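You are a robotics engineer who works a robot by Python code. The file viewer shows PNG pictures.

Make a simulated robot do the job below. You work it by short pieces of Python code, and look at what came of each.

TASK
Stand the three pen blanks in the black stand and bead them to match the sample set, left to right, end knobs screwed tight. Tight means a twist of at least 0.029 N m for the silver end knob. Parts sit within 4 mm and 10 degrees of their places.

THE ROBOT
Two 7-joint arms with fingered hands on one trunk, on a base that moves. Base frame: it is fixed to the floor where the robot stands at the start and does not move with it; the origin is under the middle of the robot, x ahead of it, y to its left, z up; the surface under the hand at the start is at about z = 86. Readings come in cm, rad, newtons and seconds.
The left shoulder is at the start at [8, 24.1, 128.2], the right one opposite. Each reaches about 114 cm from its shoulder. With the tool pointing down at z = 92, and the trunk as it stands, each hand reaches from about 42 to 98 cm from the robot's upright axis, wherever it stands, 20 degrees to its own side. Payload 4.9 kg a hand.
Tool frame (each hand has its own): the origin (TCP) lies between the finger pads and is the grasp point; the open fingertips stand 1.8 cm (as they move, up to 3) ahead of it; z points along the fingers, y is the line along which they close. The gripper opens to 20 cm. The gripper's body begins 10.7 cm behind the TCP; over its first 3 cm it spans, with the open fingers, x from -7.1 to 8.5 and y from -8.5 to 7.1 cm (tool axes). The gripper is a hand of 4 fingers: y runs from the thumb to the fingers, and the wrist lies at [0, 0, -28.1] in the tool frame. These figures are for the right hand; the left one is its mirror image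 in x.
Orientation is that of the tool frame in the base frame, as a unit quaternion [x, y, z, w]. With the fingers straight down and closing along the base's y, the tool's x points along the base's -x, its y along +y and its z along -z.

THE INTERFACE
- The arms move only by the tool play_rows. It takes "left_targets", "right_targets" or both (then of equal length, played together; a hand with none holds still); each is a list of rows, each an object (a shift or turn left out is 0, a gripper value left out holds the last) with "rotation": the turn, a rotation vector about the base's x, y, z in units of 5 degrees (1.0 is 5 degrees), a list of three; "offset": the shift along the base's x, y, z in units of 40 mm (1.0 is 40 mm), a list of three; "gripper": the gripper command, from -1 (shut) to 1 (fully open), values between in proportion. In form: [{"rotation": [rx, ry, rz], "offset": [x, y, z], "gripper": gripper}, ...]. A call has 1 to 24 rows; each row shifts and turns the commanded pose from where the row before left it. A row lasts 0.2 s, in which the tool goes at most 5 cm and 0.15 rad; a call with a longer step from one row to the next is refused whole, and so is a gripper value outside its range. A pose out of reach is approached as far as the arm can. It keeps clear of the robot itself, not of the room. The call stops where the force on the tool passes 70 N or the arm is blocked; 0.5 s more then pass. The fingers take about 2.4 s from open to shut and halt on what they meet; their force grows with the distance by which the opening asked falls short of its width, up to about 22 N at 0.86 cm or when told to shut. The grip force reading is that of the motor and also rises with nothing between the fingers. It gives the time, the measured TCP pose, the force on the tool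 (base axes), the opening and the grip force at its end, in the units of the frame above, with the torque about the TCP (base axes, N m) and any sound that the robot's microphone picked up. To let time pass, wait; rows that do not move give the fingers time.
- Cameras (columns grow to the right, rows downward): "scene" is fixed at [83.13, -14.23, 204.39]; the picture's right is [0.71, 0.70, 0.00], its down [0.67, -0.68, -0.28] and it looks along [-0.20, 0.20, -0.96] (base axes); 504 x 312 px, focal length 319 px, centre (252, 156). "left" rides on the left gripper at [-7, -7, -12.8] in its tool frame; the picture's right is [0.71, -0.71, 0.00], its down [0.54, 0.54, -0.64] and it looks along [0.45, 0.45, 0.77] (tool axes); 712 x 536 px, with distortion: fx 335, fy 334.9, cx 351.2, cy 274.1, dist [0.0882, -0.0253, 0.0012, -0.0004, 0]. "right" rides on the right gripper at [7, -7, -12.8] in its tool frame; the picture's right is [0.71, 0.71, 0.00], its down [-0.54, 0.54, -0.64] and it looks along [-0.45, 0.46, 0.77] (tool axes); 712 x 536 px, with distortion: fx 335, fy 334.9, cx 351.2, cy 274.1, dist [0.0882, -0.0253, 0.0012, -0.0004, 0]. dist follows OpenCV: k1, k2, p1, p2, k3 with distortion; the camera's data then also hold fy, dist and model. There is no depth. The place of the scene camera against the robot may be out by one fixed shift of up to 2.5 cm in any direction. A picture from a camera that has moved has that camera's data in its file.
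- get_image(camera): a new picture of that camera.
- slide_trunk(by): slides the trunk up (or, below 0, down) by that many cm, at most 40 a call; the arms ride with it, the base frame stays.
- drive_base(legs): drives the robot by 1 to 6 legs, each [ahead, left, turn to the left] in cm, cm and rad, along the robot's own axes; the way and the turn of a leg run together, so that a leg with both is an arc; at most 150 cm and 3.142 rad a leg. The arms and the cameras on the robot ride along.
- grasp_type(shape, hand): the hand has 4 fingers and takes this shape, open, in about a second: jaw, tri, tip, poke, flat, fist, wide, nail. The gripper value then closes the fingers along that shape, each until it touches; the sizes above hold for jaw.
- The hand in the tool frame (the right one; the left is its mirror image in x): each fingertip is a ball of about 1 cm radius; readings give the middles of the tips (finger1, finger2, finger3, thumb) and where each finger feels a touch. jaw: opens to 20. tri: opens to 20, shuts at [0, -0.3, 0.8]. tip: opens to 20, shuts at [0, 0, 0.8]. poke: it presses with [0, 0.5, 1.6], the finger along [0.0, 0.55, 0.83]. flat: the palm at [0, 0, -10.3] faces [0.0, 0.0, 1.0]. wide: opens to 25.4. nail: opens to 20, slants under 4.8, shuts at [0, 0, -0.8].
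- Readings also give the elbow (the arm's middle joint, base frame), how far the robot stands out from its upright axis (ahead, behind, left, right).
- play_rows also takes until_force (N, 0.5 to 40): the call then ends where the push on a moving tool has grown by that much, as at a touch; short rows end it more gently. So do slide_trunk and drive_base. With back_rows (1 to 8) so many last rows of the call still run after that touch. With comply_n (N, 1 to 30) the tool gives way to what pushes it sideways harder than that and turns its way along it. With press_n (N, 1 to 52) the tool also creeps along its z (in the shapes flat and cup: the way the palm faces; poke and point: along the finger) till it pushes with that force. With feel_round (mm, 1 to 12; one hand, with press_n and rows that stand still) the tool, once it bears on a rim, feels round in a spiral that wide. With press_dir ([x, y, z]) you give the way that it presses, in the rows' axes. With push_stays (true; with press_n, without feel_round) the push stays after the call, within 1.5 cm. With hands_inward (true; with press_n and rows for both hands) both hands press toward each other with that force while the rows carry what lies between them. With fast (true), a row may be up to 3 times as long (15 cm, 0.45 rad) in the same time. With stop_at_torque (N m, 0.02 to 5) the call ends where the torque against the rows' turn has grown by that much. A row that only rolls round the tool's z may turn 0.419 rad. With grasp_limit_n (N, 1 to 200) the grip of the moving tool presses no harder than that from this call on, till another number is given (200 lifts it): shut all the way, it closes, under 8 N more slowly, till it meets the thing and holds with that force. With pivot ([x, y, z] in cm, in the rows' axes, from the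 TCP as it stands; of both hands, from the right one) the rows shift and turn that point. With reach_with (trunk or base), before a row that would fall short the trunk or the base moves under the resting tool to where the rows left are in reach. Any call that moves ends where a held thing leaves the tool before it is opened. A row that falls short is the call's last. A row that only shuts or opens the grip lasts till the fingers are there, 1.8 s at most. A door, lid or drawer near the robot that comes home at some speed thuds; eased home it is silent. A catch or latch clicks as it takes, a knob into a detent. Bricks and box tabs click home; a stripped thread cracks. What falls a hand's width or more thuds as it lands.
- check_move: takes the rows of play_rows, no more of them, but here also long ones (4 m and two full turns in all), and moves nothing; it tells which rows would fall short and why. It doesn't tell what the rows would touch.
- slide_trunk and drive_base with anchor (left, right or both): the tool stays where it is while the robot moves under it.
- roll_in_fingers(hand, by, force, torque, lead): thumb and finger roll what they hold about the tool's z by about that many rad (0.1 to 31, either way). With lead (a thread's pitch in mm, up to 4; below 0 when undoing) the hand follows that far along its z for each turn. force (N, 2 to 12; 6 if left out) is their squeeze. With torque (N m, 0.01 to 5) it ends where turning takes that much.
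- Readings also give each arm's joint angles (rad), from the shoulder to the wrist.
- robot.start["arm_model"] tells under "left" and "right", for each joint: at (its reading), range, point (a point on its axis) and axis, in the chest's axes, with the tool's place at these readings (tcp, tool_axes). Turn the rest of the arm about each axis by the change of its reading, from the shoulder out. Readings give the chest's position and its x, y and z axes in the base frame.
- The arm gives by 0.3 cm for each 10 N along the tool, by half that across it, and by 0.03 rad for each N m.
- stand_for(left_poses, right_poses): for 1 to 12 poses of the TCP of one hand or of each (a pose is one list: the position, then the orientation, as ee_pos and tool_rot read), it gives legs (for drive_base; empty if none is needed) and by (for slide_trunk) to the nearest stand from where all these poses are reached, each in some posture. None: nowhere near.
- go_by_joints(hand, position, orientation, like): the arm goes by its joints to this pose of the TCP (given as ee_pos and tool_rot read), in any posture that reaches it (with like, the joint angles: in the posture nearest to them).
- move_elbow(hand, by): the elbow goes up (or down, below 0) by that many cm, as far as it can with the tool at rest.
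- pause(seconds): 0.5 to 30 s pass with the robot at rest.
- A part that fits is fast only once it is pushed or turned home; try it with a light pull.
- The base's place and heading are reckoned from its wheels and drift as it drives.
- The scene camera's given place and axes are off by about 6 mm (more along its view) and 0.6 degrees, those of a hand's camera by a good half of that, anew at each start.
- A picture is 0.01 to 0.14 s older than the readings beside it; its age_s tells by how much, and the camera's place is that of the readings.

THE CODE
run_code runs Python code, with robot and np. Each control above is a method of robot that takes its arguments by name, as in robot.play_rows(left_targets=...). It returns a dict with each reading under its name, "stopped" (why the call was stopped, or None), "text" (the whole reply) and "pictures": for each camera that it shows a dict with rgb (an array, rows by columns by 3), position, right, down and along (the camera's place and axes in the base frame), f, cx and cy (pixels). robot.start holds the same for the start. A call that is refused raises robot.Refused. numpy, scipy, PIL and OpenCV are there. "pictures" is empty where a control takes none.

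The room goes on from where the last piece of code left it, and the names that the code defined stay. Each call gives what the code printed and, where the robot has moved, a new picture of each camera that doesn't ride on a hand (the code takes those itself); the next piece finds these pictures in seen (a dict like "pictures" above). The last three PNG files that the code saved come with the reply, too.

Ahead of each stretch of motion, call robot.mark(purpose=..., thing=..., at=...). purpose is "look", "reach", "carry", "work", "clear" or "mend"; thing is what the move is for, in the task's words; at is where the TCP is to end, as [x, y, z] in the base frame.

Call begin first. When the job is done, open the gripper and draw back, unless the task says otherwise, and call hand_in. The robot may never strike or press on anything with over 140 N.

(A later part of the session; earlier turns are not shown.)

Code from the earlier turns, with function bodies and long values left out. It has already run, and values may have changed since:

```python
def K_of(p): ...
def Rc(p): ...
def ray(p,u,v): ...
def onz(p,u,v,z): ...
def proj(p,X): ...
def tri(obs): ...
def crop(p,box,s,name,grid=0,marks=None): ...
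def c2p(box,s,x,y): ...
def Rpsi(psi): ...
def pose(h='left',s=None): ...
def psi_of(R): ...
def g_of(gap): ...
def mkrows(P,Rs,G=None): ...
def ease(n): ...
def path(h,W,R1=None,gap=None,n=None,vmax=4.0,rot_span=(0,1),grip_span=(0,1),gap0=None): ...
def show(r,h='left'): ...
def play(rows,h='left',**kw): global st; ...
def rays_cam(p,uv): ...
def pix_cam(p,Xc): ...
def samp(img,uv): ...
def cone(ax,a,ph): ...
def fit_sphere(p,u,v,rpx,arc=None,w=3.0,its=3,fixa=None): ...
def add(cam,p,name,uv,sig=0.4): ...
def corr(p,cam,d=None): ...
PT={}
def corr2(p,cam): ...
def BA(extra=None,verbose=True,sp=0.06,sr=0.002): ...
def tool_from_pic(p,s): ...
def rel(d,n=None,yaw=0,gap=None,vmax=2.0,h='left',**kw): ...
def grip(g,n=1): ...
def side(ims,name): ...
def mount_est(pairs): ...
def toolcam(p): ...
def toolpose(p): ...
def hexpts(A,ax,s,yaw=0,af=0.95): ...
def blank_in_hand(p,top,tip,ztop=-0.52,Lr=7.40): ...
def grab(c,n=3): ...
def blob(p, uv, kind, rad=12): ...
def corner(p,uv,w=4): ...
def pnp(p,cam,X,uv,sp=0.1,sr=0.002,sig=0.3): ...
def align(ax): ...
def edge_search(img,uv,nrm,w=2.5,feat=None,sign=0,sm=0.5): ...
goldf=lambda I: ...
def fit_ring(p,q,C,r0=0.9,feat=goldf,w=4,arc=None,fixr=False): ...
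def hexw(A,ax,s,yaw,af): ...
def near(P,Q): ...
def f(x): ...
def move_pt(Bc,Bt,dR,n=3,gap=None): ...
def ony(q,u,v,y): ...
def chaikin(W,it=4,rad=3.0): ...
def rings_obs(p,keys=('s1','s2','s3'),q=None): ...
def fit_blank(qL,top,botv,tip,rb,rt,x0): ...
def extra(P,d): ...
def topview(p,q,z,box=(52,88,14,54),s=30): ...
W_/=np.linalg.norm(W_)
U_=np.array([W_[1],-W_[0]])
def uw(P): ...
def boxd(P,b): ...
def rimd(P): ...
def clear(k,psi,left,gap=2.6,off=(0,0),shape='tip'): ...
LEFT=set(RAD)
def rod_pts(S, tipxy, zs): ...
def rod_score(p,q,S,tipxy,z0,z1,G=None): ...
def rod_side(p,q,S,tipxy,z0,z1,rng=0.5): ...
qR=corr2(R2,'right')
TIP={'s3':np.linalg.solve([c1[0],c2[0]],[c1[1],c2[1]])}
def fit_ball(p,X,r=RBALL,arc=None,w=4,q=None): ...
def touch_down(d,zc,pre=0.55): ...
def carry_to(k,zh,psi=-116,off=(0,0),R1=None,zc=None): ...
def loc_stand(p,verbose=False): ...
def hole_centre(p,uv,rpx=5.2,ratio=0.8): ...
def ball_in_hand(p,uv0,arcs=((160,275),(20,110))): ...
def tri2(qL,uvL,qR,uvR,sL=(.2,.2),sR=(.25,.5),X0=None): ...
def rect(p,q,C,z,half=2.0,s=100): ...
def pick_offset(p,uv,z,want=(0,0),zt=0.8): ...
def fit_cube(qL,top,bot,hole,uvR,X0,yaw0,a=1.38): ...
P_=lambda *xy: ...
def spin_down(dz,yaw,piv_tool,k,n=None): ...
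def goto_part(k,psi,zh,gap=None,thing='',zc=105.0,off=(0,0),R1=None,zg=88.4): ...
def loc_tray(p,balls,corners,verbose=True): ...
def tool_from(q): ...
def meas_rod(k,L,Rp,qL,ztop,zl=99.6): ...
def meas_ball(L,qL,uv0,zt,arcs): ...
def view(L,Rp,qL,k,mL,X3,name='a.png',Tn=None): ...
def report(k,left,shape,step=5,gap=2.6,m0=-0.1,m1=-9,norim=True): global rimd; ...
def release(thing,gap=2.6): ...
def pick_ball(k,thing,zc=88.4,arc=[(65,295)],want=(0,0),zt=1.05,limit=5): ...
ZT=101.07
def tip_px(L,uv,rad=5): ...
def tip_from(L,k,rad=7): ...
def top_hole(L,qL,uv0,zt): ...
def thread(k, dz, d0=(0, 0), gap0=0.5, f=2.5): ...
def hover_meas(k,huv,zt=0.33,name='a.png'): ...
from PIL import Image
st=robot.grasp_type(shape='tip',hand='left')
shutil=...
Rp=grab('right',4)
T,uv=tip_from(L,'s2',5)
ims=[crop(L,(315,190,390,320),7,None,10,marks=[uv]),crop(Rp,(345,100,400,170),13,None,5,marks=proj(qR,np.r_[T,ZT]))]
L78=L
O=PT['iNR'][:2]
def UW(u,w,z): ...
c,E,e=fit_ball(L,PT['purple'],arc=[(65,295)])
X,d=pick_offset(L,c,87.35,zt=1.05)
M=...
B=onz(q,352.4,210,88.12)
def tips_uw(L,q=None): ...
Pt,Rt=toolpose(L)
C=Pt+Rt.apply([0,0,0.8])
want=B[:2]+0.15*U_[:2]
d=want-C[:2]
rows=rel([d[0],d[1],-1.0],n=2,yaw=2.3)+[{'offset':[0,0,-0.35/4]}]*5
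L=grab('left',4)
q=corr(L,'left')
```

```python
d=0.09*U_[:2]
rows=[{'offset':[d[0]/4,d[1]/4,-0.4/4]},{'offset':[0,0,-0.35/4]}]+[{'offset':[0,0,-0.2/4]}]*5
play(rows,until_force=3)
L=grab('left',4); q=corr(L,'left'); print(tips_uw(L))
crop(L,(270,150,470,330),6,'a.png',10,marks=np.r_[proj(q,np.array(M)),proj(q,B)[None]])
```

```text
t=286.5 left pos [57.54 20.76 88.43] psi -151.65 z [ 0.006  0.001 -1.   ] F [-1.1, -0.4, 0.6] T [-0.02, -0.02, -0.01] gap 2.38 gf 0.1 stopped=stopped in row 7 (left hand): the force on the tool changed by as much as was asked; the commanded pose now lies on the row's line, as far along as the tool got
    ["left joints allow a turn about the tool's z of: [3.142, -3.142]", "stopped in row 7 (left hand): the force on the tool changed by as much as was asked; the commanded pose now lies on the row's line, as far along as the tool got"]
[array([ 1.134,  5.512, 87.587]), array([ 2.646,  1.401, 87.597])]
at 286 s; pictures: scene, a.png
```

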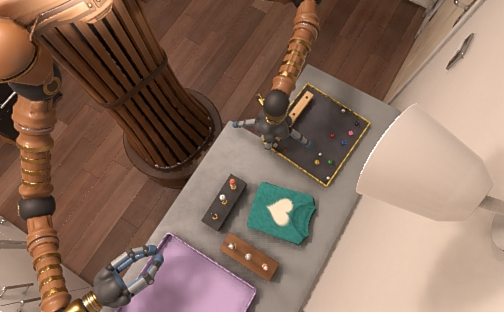

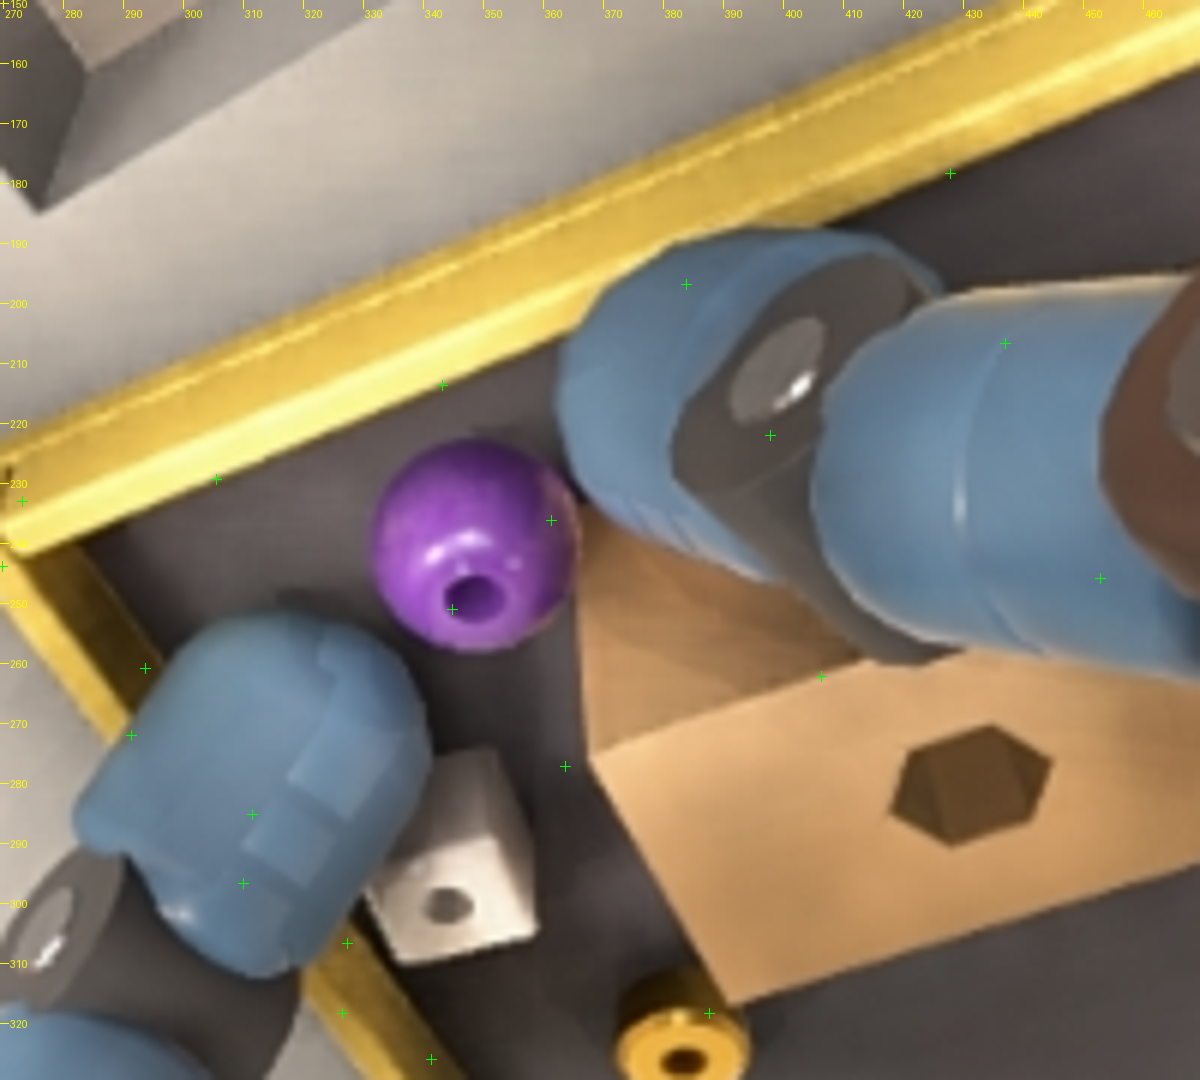

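```python
d=-0.15*U_[:2]
play([{'offset':[d[0]/8,d[1]/8,0],'gripper':-1},{'offset':[d[0]/8,d[1]/8,0]},{'gripper':-1},{'gripper':-1}],grasp_limit_n=5)
L=grab('left'); ims=[crop(L,(315,200,390,300),6,None,10)]
if 1.0<st['left_finger_gap']<1.7:
    DEST='s1'
    robot.mark(purpose='carry',thing='purple round bead',at=[*map(float,TIP[DEST]),96.0])
    d=-0.12*U_[:2]-0.2*W_[:2]
    play([{'offset':[0,0,0.6/4]},{'offset':[d[0]/8,d[1]/8,0.9/4]},{'offset':[d[0]/8,d[1]/8,1.2/4]},{'offset':[0,0,1.2/4]}]); L=grab('left'); ims.append(crop(L,(315,200,390,300),6,None,10)); LEFT.discard('purple')
side(ims,'a.png')
```

```text
t=288.2 left pos [57.42 20.75 88.6 ] psi -151.65 z [ 0.006  0.001 -1.   ] F [0.3, -0.9, 1.4] T [-0.03, 0.02, -0.01] gap 1.17 gf 5.0 stopped=None
    ['left_mean force: [-0.19, -0.05, -0.03]', 'left_touch: [-, [-0.05, 0.85, 0.99], -, [-0.13, -0.77, 1.13]]', 'right_mean force: [-0.23, 0.33, -0.14]', "left joints allow a turn about the tool's z of: [3.142, -2.967]"]
t=289.4 left pos [57.4  20.48 92.42] psi -151.65 z [ 0.006 -0.    -1.   ] F [-0.1, 0.6, -0.4] T [0.04, 0.0, 0.02] gap 1.17 gf 4.8 stopped=None
    ['left_touch: [-, [0.05, 0.81, 1.09], -, [0.01, -0.68, 1.03]]', "left joints allow a turn about the tool's z of: [3.142, -2.967]"]
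at 289 s; pictures: scene, a.png
```

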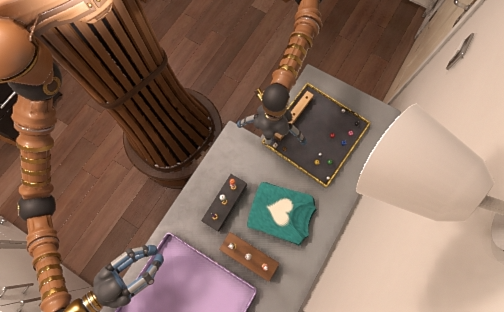

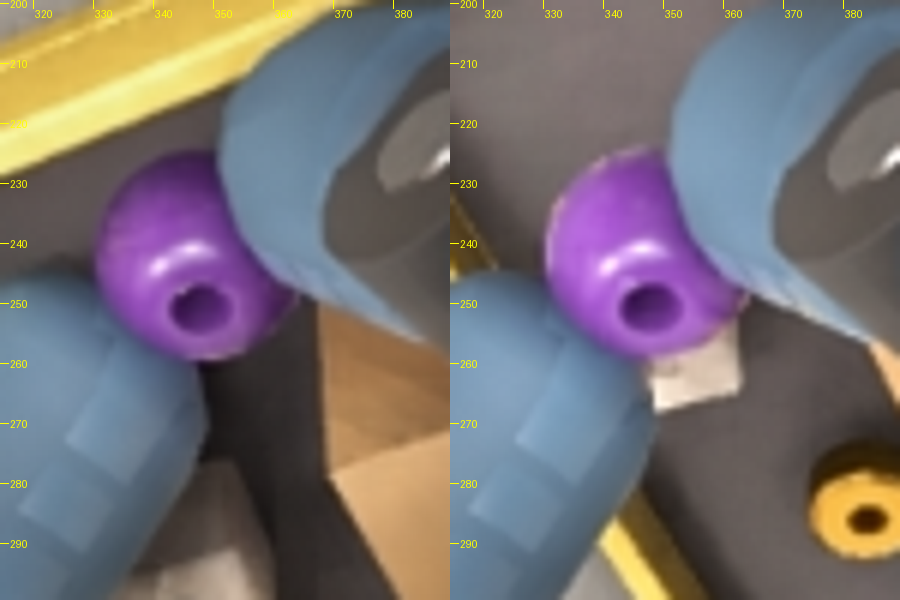

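```python
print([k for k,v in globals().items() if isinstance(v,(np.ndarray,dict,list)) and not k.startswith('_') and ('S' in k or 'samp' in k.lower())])
for nm,uv in (('purple',(711-965/2,535-745/2)),('teal',(711-1071/2,535-753/2)),('pink',(711-1170/2,535-760/2))):
    print(nm,uv,onz(qR,*uv,102.1), ray(qR,*uv), qR['position'])
pr,Rr=pose('right'); print(pr,Rr.as_matrix())
S=grab('scene',3); crop(S,(170,150,330,300),7,'a.png',10)
```

```text
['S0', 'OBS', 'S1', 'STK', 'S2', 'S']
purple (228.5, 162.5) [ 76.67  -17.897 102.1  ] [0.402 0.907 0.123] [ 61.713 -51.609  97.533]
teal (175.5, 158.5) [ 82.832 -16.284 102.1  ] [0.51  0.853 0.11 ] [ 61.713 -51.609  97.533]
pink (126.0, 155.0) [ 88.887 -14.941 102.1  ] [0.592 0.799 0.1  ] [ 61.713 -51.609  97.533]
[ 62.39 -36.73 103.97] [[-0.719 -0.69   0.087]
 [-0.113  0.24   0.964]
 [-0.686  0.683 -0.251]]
at 289 s; pictures: a.png
```

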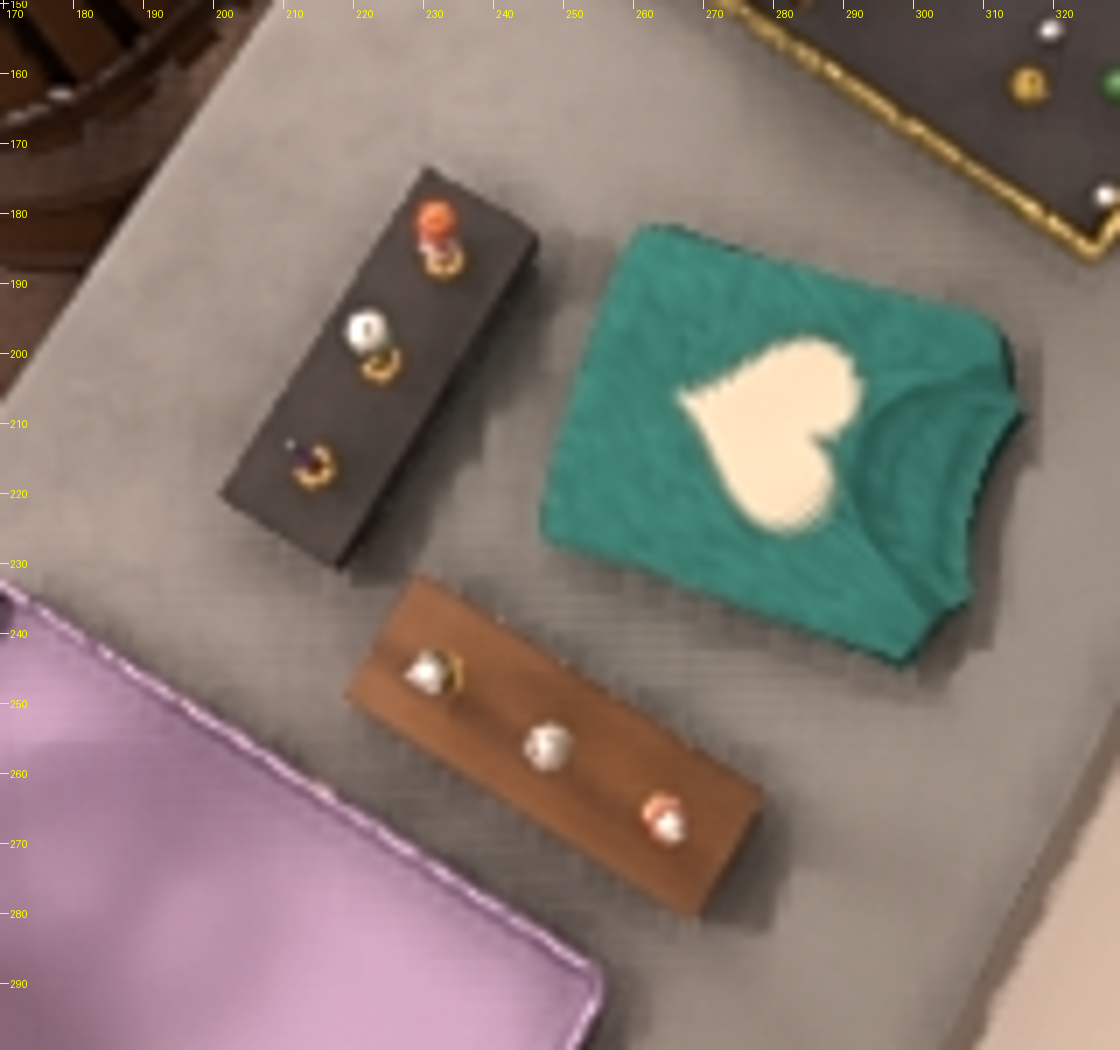

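```python
carry_to('s1',104.6)
L,Rp,qL,T2,H=hover_meas('s1',(348,250.5),zt=0.45)
```

```text
t=293.3 left pos [ 64.8  -15.74 104.53] psi -115.99 z [-0.003 -0.002 -1.   ] F [0.7, 0.0, -0.4] T [-0.01, -0.01, 0.04] gap 1.17 gf 4.9 stopped=None
    ['left_touch: [-, [0.06, 0.81, 1.0], -, [-0.02, -0.72, 0.96]]', "left joints allow a turn about the tool's z of: [3.84, -2.094]"]
loc 7 shift [ 0.008  0.074 -0.003] rms 0.64
tip px [349.457 222.427] 22 [ 64.806 -15.882 101.07 ] right px [351.028 151.592]
hole [348.232 251.011] [ 64.725 -15.971 103.92 ] d(old tip) [0.075 0.251] d(new tip) [0.081 0.09 ] gap 1.2898984113861616
at 293 s; pictures: scene, a.png
```

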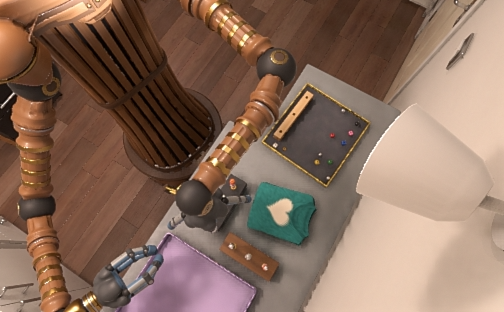

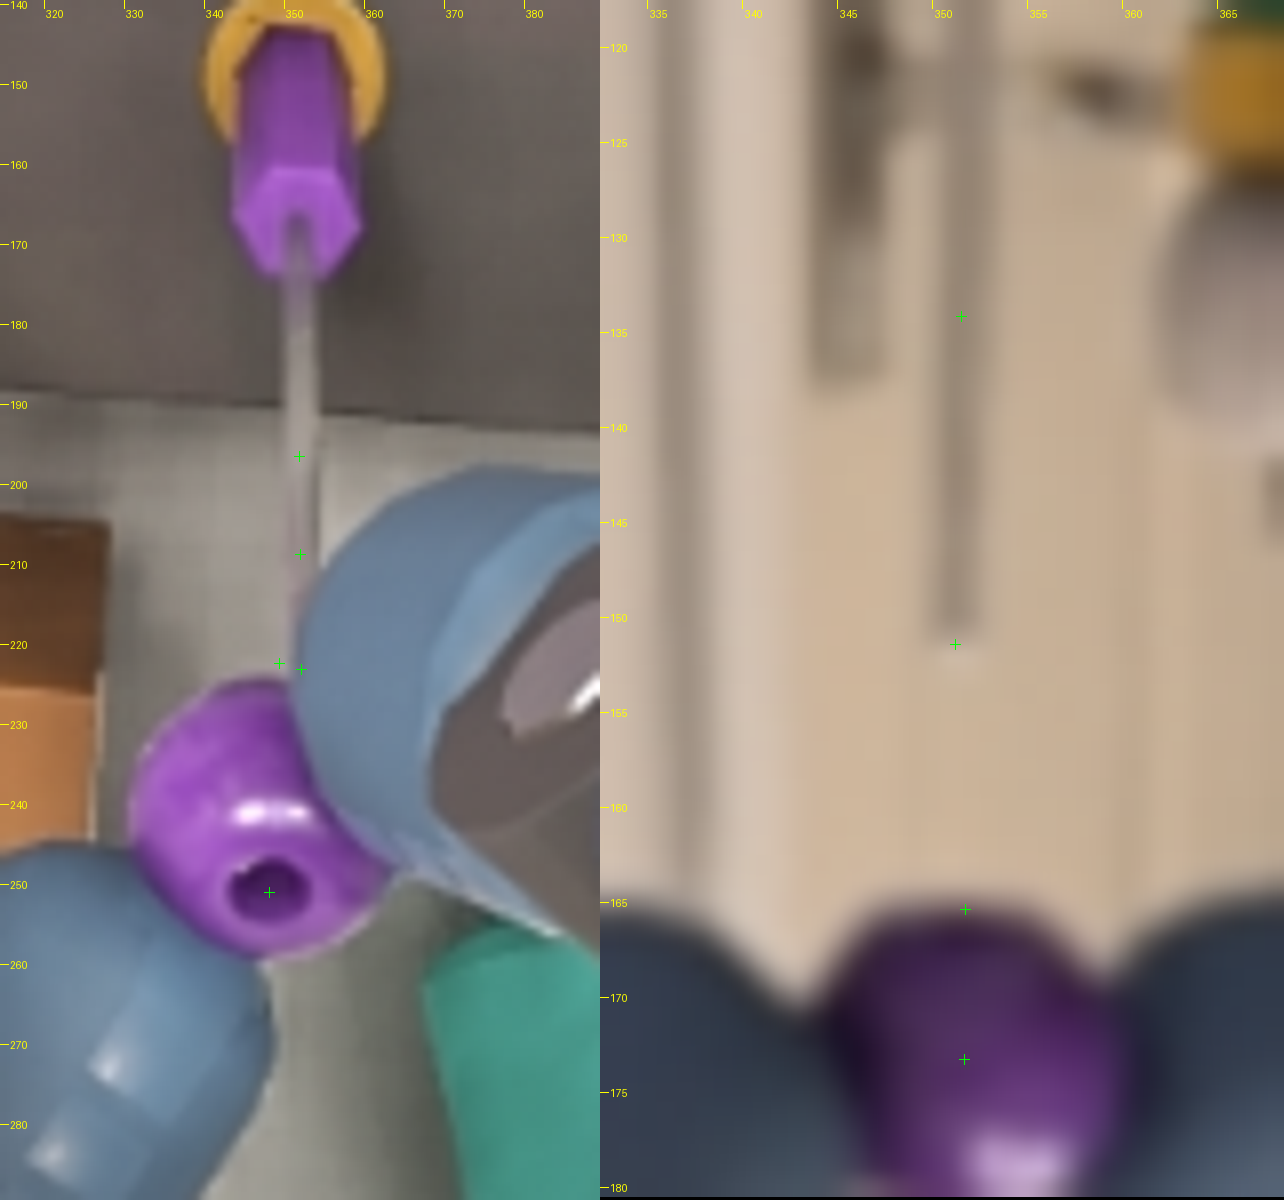

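```python
robot.mark(purpose='carry',thing='purple round bead',at=[64.7,-15.55,96.25])
thread('s1',8.25,(0.02,0.24),gap0=1.3)
L=grab('left',3); Rp=grab('right',4)
side([crop(L,(315,190,390,350),6,None,10),crop(Rp,(325,60,380,160),10,None,5)],'a.png')
```

```text
t=297.6 left pos [ 64.81 -15.44  96.18] psi -115.99 z [-0.004 -0.    -1.   ] F [-0.4, 0.4, 0.5] T [0.0, -0.02, 0.0] gap 1.17 gf 4.9 stopped=None
    ['left_touch: [-, [-0.02, 0.76, 1.09], -, [-0.02, -0.74, 0.99]]', "left joints allow a turn about the tool's z of: [3.84, -2.094]"]
at 298 s; pictures: scene, a.png
```

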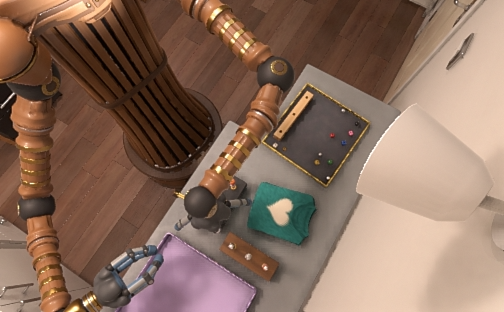

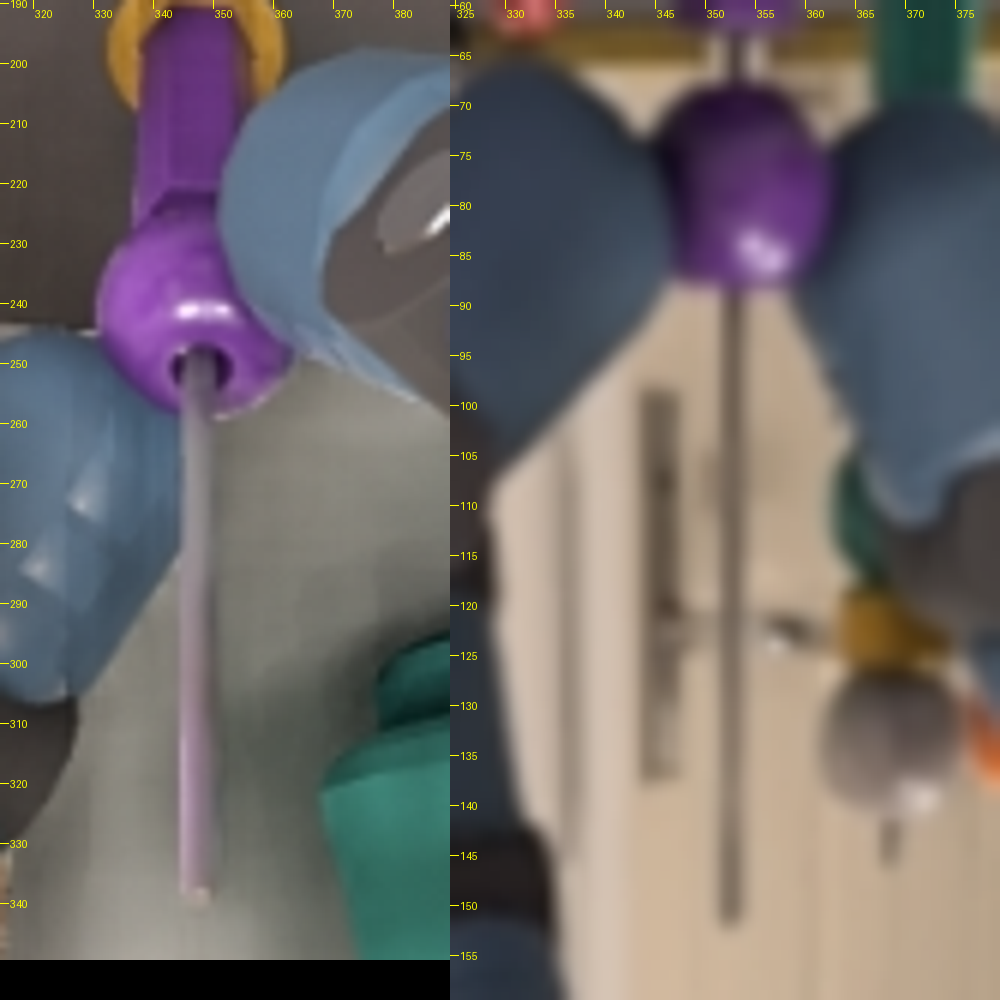

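```python
release('purple round bead',2.6)
L=grab('left',3); Rp=grab('right',4)
TIP['s1']=np.array([64.65,-15.7]); T,uv=tip_from(L,'s1',9)
side([crop(L,(315,190,390,350),6,None,10,marks=[uv]),crop(Rp,(325,60,380,160),10,None,5,marks=proj(qR,np.r_[T,ZT]))],'a.png')
q=corr(L78,'left')
Cs=np.array([onz(q,u,v,87.95) for u,v in [(337.5,251.7),(356.5,246.5),(363.3,261.7),(344.8,267.3)]]); print(Cs,Cs.mean(0),uw(Cs),uw(onz(q,350.3,257.5,87.95)))
for i in range(4):
    e=Cs[(i+1)%4]-Cs[i]; print(np.linalg.norm(e).round(2),(np.degrees(np.arctan2(e[1],e[0]))+45)%90-45)
print('gold1',onz(q,385.3,282.7,87.33),uw(onz(q,385.3,282.7,87.33)))
print(LEFT)
for k in ('yellow','green','knobA','knobB','knobC'): report(k,LEFT-{'wcube'}-({'yellow','gold1'} if k!='yellow' else set())-({'green'} if 'knob' in k else set()),'tip',gap=2.4,m1=-0.3)
```

```text
t=299.0 left pos [ 64.81 -15.44  96.2 ] psi -115.99 z [-0.003 -0.002 -1.   ] F [1.1, -0.2, -0.6] T [0.0, -0.02, 0.02] gap 2.48 gf 0.1 stopped=None
    ['left_mean force: [-0.23, 0.24, -0.09]', 'right_mean force: [0.05, -0.06, 0.15]', "left joints allow a turn about the tool's z of: [3.84, -2.094]"]
tip px [345.653 338.233] 17 [ 64.709 -15.774 101.07 ] right px [352.078 151.489]
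[[59.981 18.722 87.95 ]
 [59.993 20.023 87.95 ]
 [61.327 20.058 87.95 ]
 [61.375 18.728 87.95 ]] [60.669 19.383 87.95 ] [[3.945 1.03 ]
 [4.145 2.316]
 [5.47  2.157]
 [5.326 0.834]] [4.754 1.55 ]
1.3 -0.5355762035386533
1.33 1.5144879722138214
1.33 2.0790709462286117
1.39 0.23522252315734704
gold1 [64.194 20.851 87.33 ] [8.422 2.527]
{'knobC', 'knobB', 'gold1', 'yellow', 'black', 'pcube', 'green', 'knobA', 'red', 'bcube', 'wcube'}
yellow tip  -205:0.6/3.1 -200:0.4/2.4 -195:0.2/1.9 -190:0.0/1.4 -130:-0.0/4.7 -125:0.2/3.6 -120:0.4/2.5 -115:0.6/1.4 -110:0.8/0.3bcube -45:0.9/-0.1shirt -40:0.9/1.1 -35:0.9/2.2 -30:0.8/3.4
green tip  -205:1.4/3.7 -200:1.5/3.1 -195:1.7/2.4 -190:1.9/1.9 -185:2.1/1.4 -180:2.3/1.1 -175:2.5/0.8 -170:2.5/0.7 -165:2.3/0.7 -160:2.1/0.8 -155:1.9/1.0 -150:1.8/1.3 -145:1.6/1.7 -140:1.4/2.2 -135:1.3/2.8 -130:1.1/3.6 -125:1.0/4.4 -120:0.9/5.2 -115:0.8/4.4 -110:0.7/3.5 -105:0.6/2.7 -100:0.6/2.0 -95:0.5/1.2 -90:0.5/-0.1pcube -65:0.6/-0.1shirt -45:0.8/0.1red -40:0.9/0.9 -35:1.1/1.9 -30:1.2/2.8
knobA tip  -205:5.6/0.9 -200:5.5/1.4 -195:5.4/1.2 -190:5.3/0.7 -185:5.3/0.4 -180:5.3/0.2rack -175:5.2/0.0rack -170:5.3/0.0rack -165:5.2/0.1rack -160:5.2/0.3rack -155:5.3/0.6 -150:5.3/1.1 -145:5.4/2.1 -140:5.5/3.3 -135:5.6/3.2 -130:5.7/2.3 -125:5.6/1.4 -120:5.5/0.6 -115:5.4/-0.2bcube -90:5.2/0.6 -85:5.2/0.8 -80:5.2/0.6 -75:5.2/0.7 -70:5.2/1.0 -65:5.2/0.9 -60:5.2/0.9 -55:5.3/1.0 -50:5.4/1.2 -45:5.5/1.8 -40:5.6/1.2 -35:5.7/0.8 -30:5.8/0.7
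knobB tip  -90:0.1/2.0 -85:0.3/1.0 -80:0.4/-0.1red
knobC tip
at 299 s; pictures: scene, a.png
```

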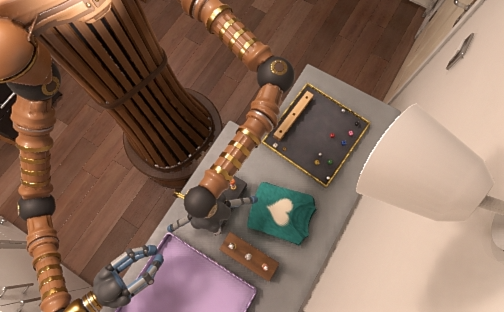

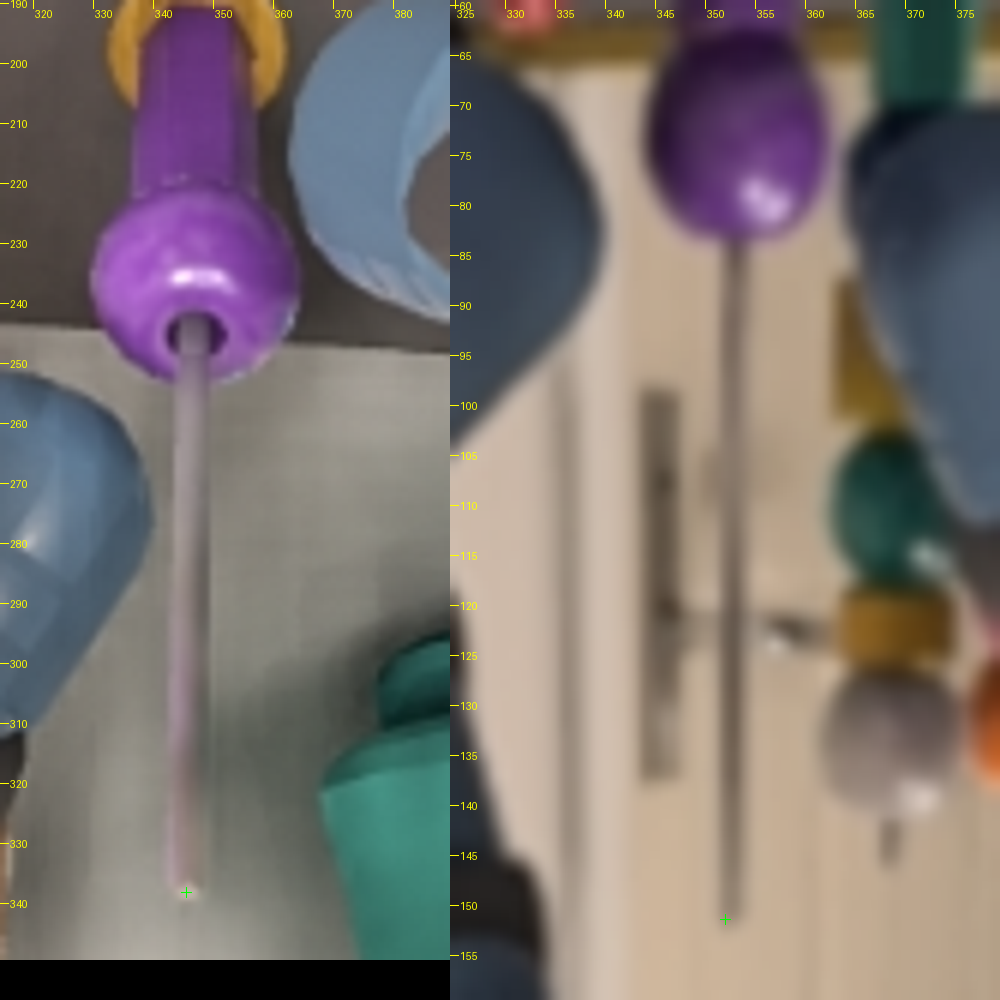

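```python
TIP['s1']=np.array([64.69,-15.77]); PT['wcube']=np.array([60.67,19.38,87.3]); PT['gold1']=np.array([64.21,20.85,86.93])
goto_part('wcube',-90.5,92.6,gap=2.4,thing='white cube (in the way of the gold spacer)',off=(0,0.08))
L=grab('left',4); L79=L; q=corr(L,'left')
M2=[UW(5.09,w,89.86) for w in np.arange(4.03,20,2.)]+[UW(u,0,87.56) for u in np.arange(0,14,2.)]+[UW(2.09,4.03,89.86),np.r_[PT['wcube'][:2],87.95],np.r_[PT['gold1'][:2],87.33]]
crop(L,(270,130,470,330),6,'a.png',10,marks=proj(q,np.array(M2))); print(tips_uw(L))
```

```text
18
t=303.0 left pos [60.56 19.39 92.42] psi -90.57 z [ 0.001  0.007 -1.   ] F [0.3, 0.8, -0.5] T [0.02, -0.01, 0.01] gap 2.33 gf 0.1 stopped=None
    ["left joints allow a turn about the tool's z of: [4.014, -1.92]"]
[array([ 2.4  ,  2.021, 91.474]), array([ 6.679,  1.355, 91.475])]
at 303 s; pictures: scene, a.png
```

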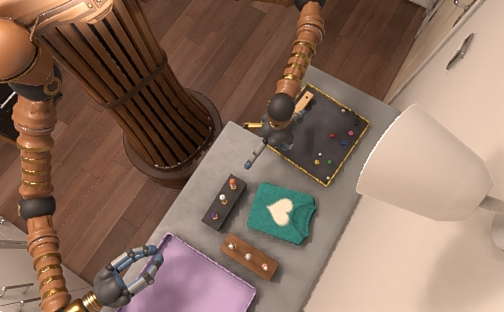

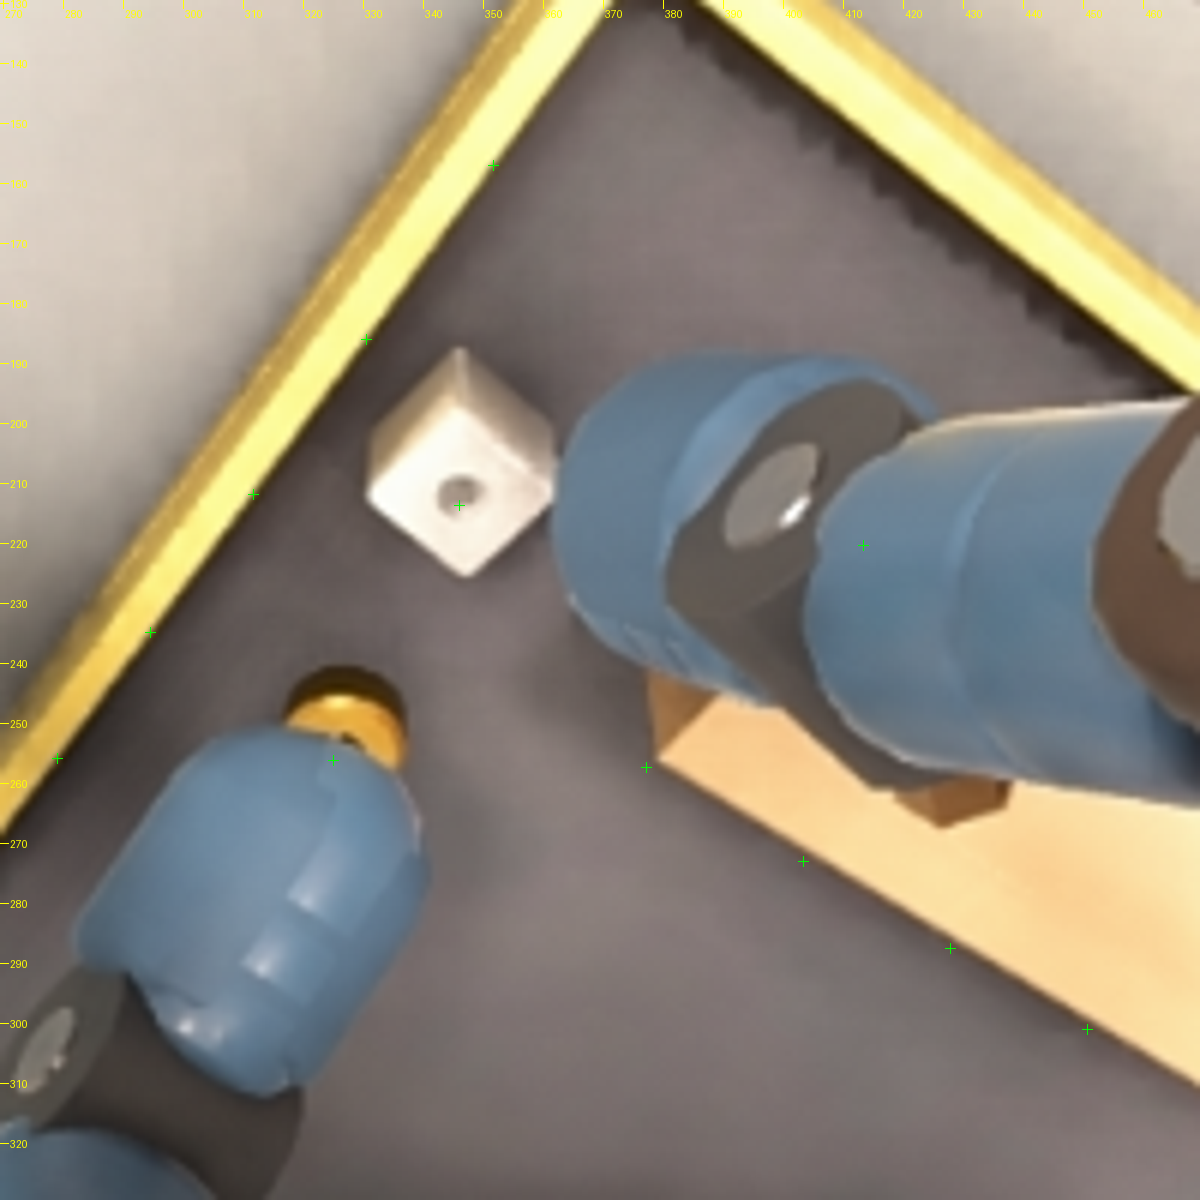

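```python
X,d=pick_offset(L,(346,211.8),87.95,zt=0.45); print(X,d)
d[1]+=0.05
touch_down(d,88.4); L=grab('left'); ims=[crop(L,(300,200,400,320),5,None,10)]
if st['left_ee_pos'][2]<88.7:
    play(grip(-1),grasp_limit_n=6)
    L=grab('left'); ims.append(crop(L,(300,200,400,320),5,None,10))
    if 0.8<st['left_finger_gap']<1.6:
        p,R=pose(); G=np.array([67.0,26.9])
        robot.mark(purpose='carry',thing='white cube (set aside in the tray)',at=[67.0,26.9,88.45])
        play(path('left',[[p[0]+0.2,p[1],p[2]+3.0],[p[0]+4,p[1]+1.5,p[2]+4.3],[G[0],G[1],p[2]+3.2],[G[0],G[1],p[2]+0.5]],vmax=1.8))
        play([{'offset':[0,0,-0.2/4]}]*4,until_force=2.5)
        L=grab('left'); ims.append(crop(L,(300,200,400,320),5,None,10))
side(ims,'a.png')
```

```text
[60.585 19.288 87.95 ] [ 0.111 -0.168 -3.874]
t=306.1 left pos [60.65 19.34 88.49] psi -90.57 z [ 0.001  0.007 -1.   ] F [0.2, 0.8, -0.8] T [0.0, -0.04, -0.05] gap 2.31 gf 0.1 stopped=stopped in row 9 (left hand): the force on the tool changed by as much as was asked; the commanded pose now lies on the row's line, as far along as the tool got
    ["left joints allow a turn about the tool's z of: [4.014, -2.094]", "stopped in row 9 (left hand): the force on the tool changed by as much as was asked; the commanded pose now lies on the row's line, as far along as the tool got"]
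t=307.0 left pos [60.64 19.34 88.53] psi -90.57 z [ 0.001  0.007 -1.   ] F [-0.1, 0.3, -0.4] T [0.01, 0.01, -0.03] gap 0.75 gf 5.7 stopped=None
    ['left_mean force: [-0.19, 0.22, 0.8]', 'left_touch: [-, [0.01, 0.67, 0.94], -, [0.01, -0.7, 0.93]]', 'right_mean force: [0.23, -0.13, -0.24]', "left joints allow a turn about the tool's z of: [4.014, -2.094]"]
at 307 s; pictures: scene, a.png
```

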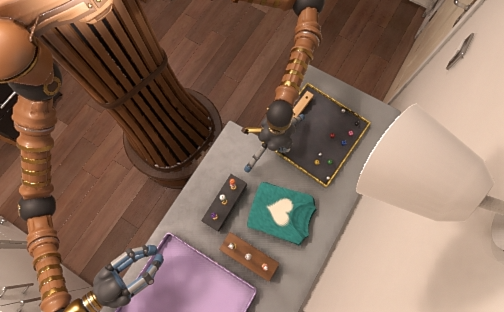

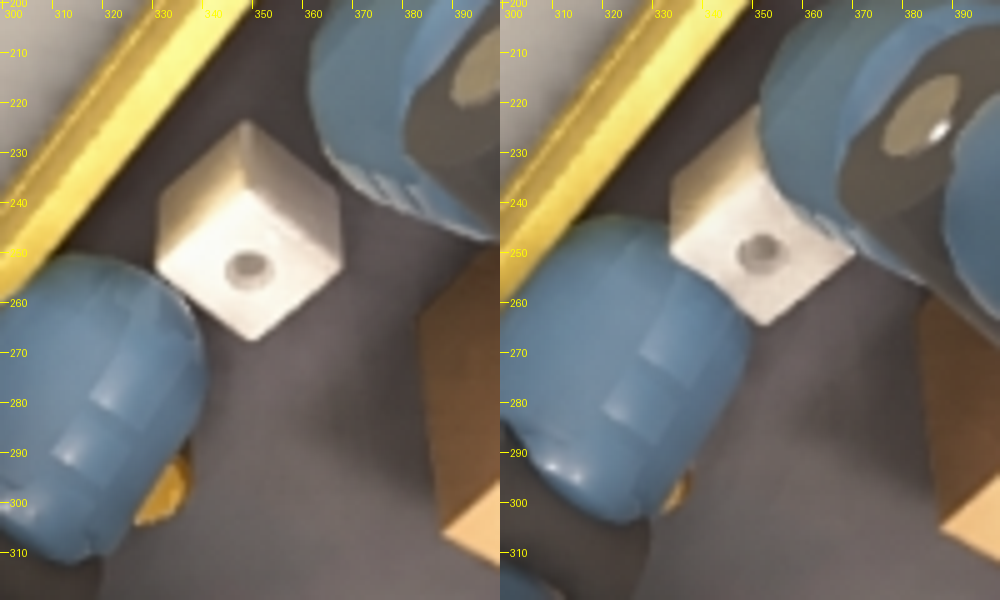

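```python
p,R=pose(); G=np.array([67.0,26.9])
robot.mark(purpose='carry',thing='white cube (set aside in the tray)',at=[67.0,26.9,88.45])
play(path('left',[[p[0]+0.2,p[1],p[2]+3.0],[p[0]+4,p[1]+1.5,p[2]+4.3],[G[0],G[1],p[2]+3.2],[G[0],G[1],p[2]+0.45]],vmax=1.8))
play([{'offset':[0,0,-0.2/4]}]*4,until_force=2.5)
L=grab('left'); crop(L,(300,200,400,320),5,'a.png',10)
```

```text
t=309.8 left pos [66.98 26.86 88.87] psi -90.57 z [ 0.001  0.007 -1.   ] F [-0.7, 0.1, 0.5] T [0.01, 0.0, -0.01] gap 0.89 gf 5.9 stopped=None
    ['left_touch: [-, [0.02, 0.72, 0.83], -, [-0.03, -0.72, 0.82]]', "left joints allow a turn about the tool's z of: [3.84, -2.269]"]
t=311.1 left pos [66.96 26.78 88.48] psi -90.57 z [ 0.001  0.007 -1.   ] F [0.6, 0.5, 0.5] T [0.01, 0.0, -0.03] gap 0.9 gf 6.0 stopped=stopped in row 4 (left hand): the force on the tool changed by as much as was asked; the commanded pose now lies on the row's line, as far along as the tool got
    ['left_touch: [-, [-0.03, 0.72, 0.84], -, [-0.06, -0.7, 0.73]]', "left joints allow a turn about the tool's z of: [3.84, -2.269]", "stopped in row 4 (left hand): the force on the tool changed by as much as was asked; the commanded pose now lies on the row's line, as far along as the tool got"]
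at 311 s; pictures: scene, a.png
```

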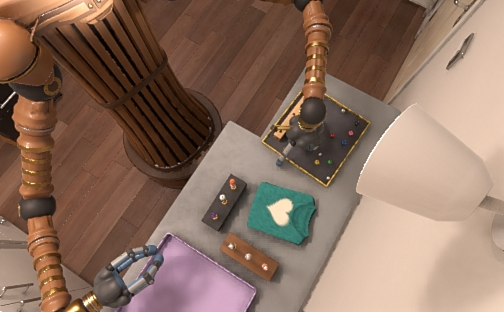

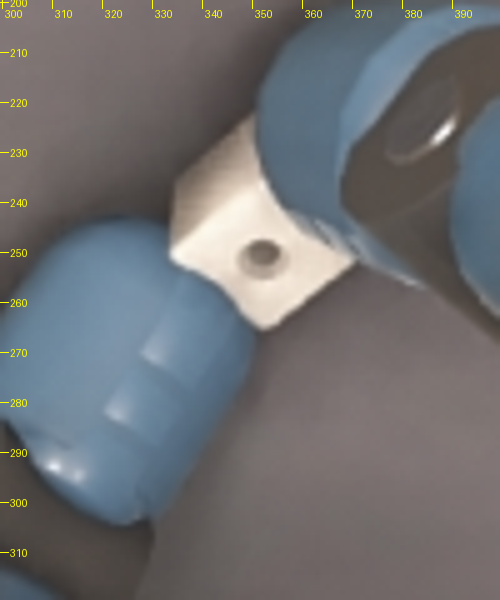

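```python
p,R=pose(); robot.mark(purpose='clear',thing='white cube',at=[float(p[0]),float(p[1]),92.0]); play(grip(g_of(2.5)))
L=grab('left'); q=corr(L,'left'); hc=hole_centre(L,(352,251))[0]; X=onz(q,*hc,87.95); print('wcube',hc,X); PT['wcube']=np.array([X[0],X[1],87.3])
crop(L,(300,200,400,320),5,'c.png',10,marks=[hc])
P=PT['yellow']; robot.mark(purpose='reach',thing='yellow round bead',at=[float(P[0]),float(P[1]),88.4])
play(path('left',[[p[0],p[1],92.3],[P[0]-3,P[1]+0.3,93.3],[P[0],P[1],93.0],[P[0],P[1],91.8]],-118,vmax=2.0,rot_span=(0.25,0.95)))
DEST='s1'
L=pick_ball('yellow','yellow round bead')
if L is not None and 1.0<st['left_finger_gap']<1.7:
    shutil.copy('a.png','b.png')
    carry_to('s1',104.6)
    L,Rp,qL,T2,H=hover_meas('s1',(351,252),zt=0.45)
```

```text
t=312.6 left pos [66.95 26.79 88.49] psi -90.57 z [ 0.001  0.007 -1.   ] F [0.4, -0.4, 0.1] T [0.0, 0.01, -0.02] gap 2.4 gf 0.0 stopped=None
    ['left_mean force: [-0.1, 0.06, 0.26]', 'right_mean force: [0.05, -0.1, -0.13]', "left joints allow a turn about the tool's z of: [3.84, -2.269]"]
wcube [351.669 248.825] [66.74  26.711 87.95 ]
t=315.1 left pos [76.65 25.55 91.98] psi -117.84 z [-0.001 -0.003 -1.   ] F [-0.1, -0.3, -0.3] T [0.01, 0.01, 0.0] gap 2.4 gf 0.2 stopped=None
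    ["left joints allow a turn about the tool's z of: [3.142, -2.793]"]
fit [352.187 211.707] 0.11 [76.681 25.633 87.35 ] map [76.669 25.593 87.332] d [ 0.054  0.143 -3.564]
t=317.6 left pos [76.68 25.78 88.45] psi -117.84 z [-0.002 -0.004 -1.   ] F [0.4, 0.9, -0.4] T [-0.01, 0.0, 0.03] gap 2.43 gf 0.0 stopped=stopped in row 7 (left hand): the force on the tool changed by as much as was asked; the commanded pose now lies on the row's line, as far along as the tool got
    ["left joints allow a turn about the tool's z of: [3.142, -2.793]", "stopped in row 7 (left hand): the force on the tool changed by as much as was asked; the commanded pose now lies on the row's line, as far along as the tool got"]
t=318.9 left pos [76.67 25.71 88.41] psi -117.84 z [-0.002 -0.004 -1.   ] F [0.0, 0.4, 0.8] T [-0.02, -0.03, -0.01] gap 1.27 gf 5.7 stopped=None
    ['left_mean force: [0.21, -0.03, 0.45]', 'left_touch: [-, [0.07, 0.75, 1.03], -, [-0.11, -0.75, 1.02]]', 'right_mean force: [-0.07, 0.0, -0.24]', "left joints allow a turn about the tool's z of: [3.142, -2.793]"]
t=319.9 left pos [76.92 25.71 91.05] psi -117.84 z [-0.001 -0.003 -1.   ] F [0.6, 0.0, -1.0] T [0.02, 0.0, -0.01] gap 1.19 gf 4.9 stopped=None
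    ['left_touch: [-, [0.1, 0.72, 1.06], -, [-0.04, -0.84, 1.02]]', "left joints allow a turn about the tool's z of: [3.142, -2.793]"]
t=324.1 left pos [ 64.53 -15.81 104.71] psi -116.15 z [-0.004 -0.005 -1.   ] F [-0.4, -0.2, -0.1] T [0.0, 0.02, 0.02] gap 1.06 gf 4.8 stopped=None
    ['left_touch: [-, [0.05, 0.75, 1.02], -, [0.05, -0.83, 0.91]]', "left joints allow a turn about the tool's z of: [3.84, -2.094]"]
loc 7 shift [-0.034 -0.071 -0.026] rms 0.21
tip px [352.296 223.176] 16 [ 64.69  -15.631 101.07 ] right px [352.391 151.342]
hole [350.649 249.847] [ 64.324 -15.861 104.242] d(old tip) [0.366 0.091] d(new tip) [0.366 0.23 ] gap 1.6118151096370212
at 324 s; pictures: scene, c.png, b.png, a.png
```

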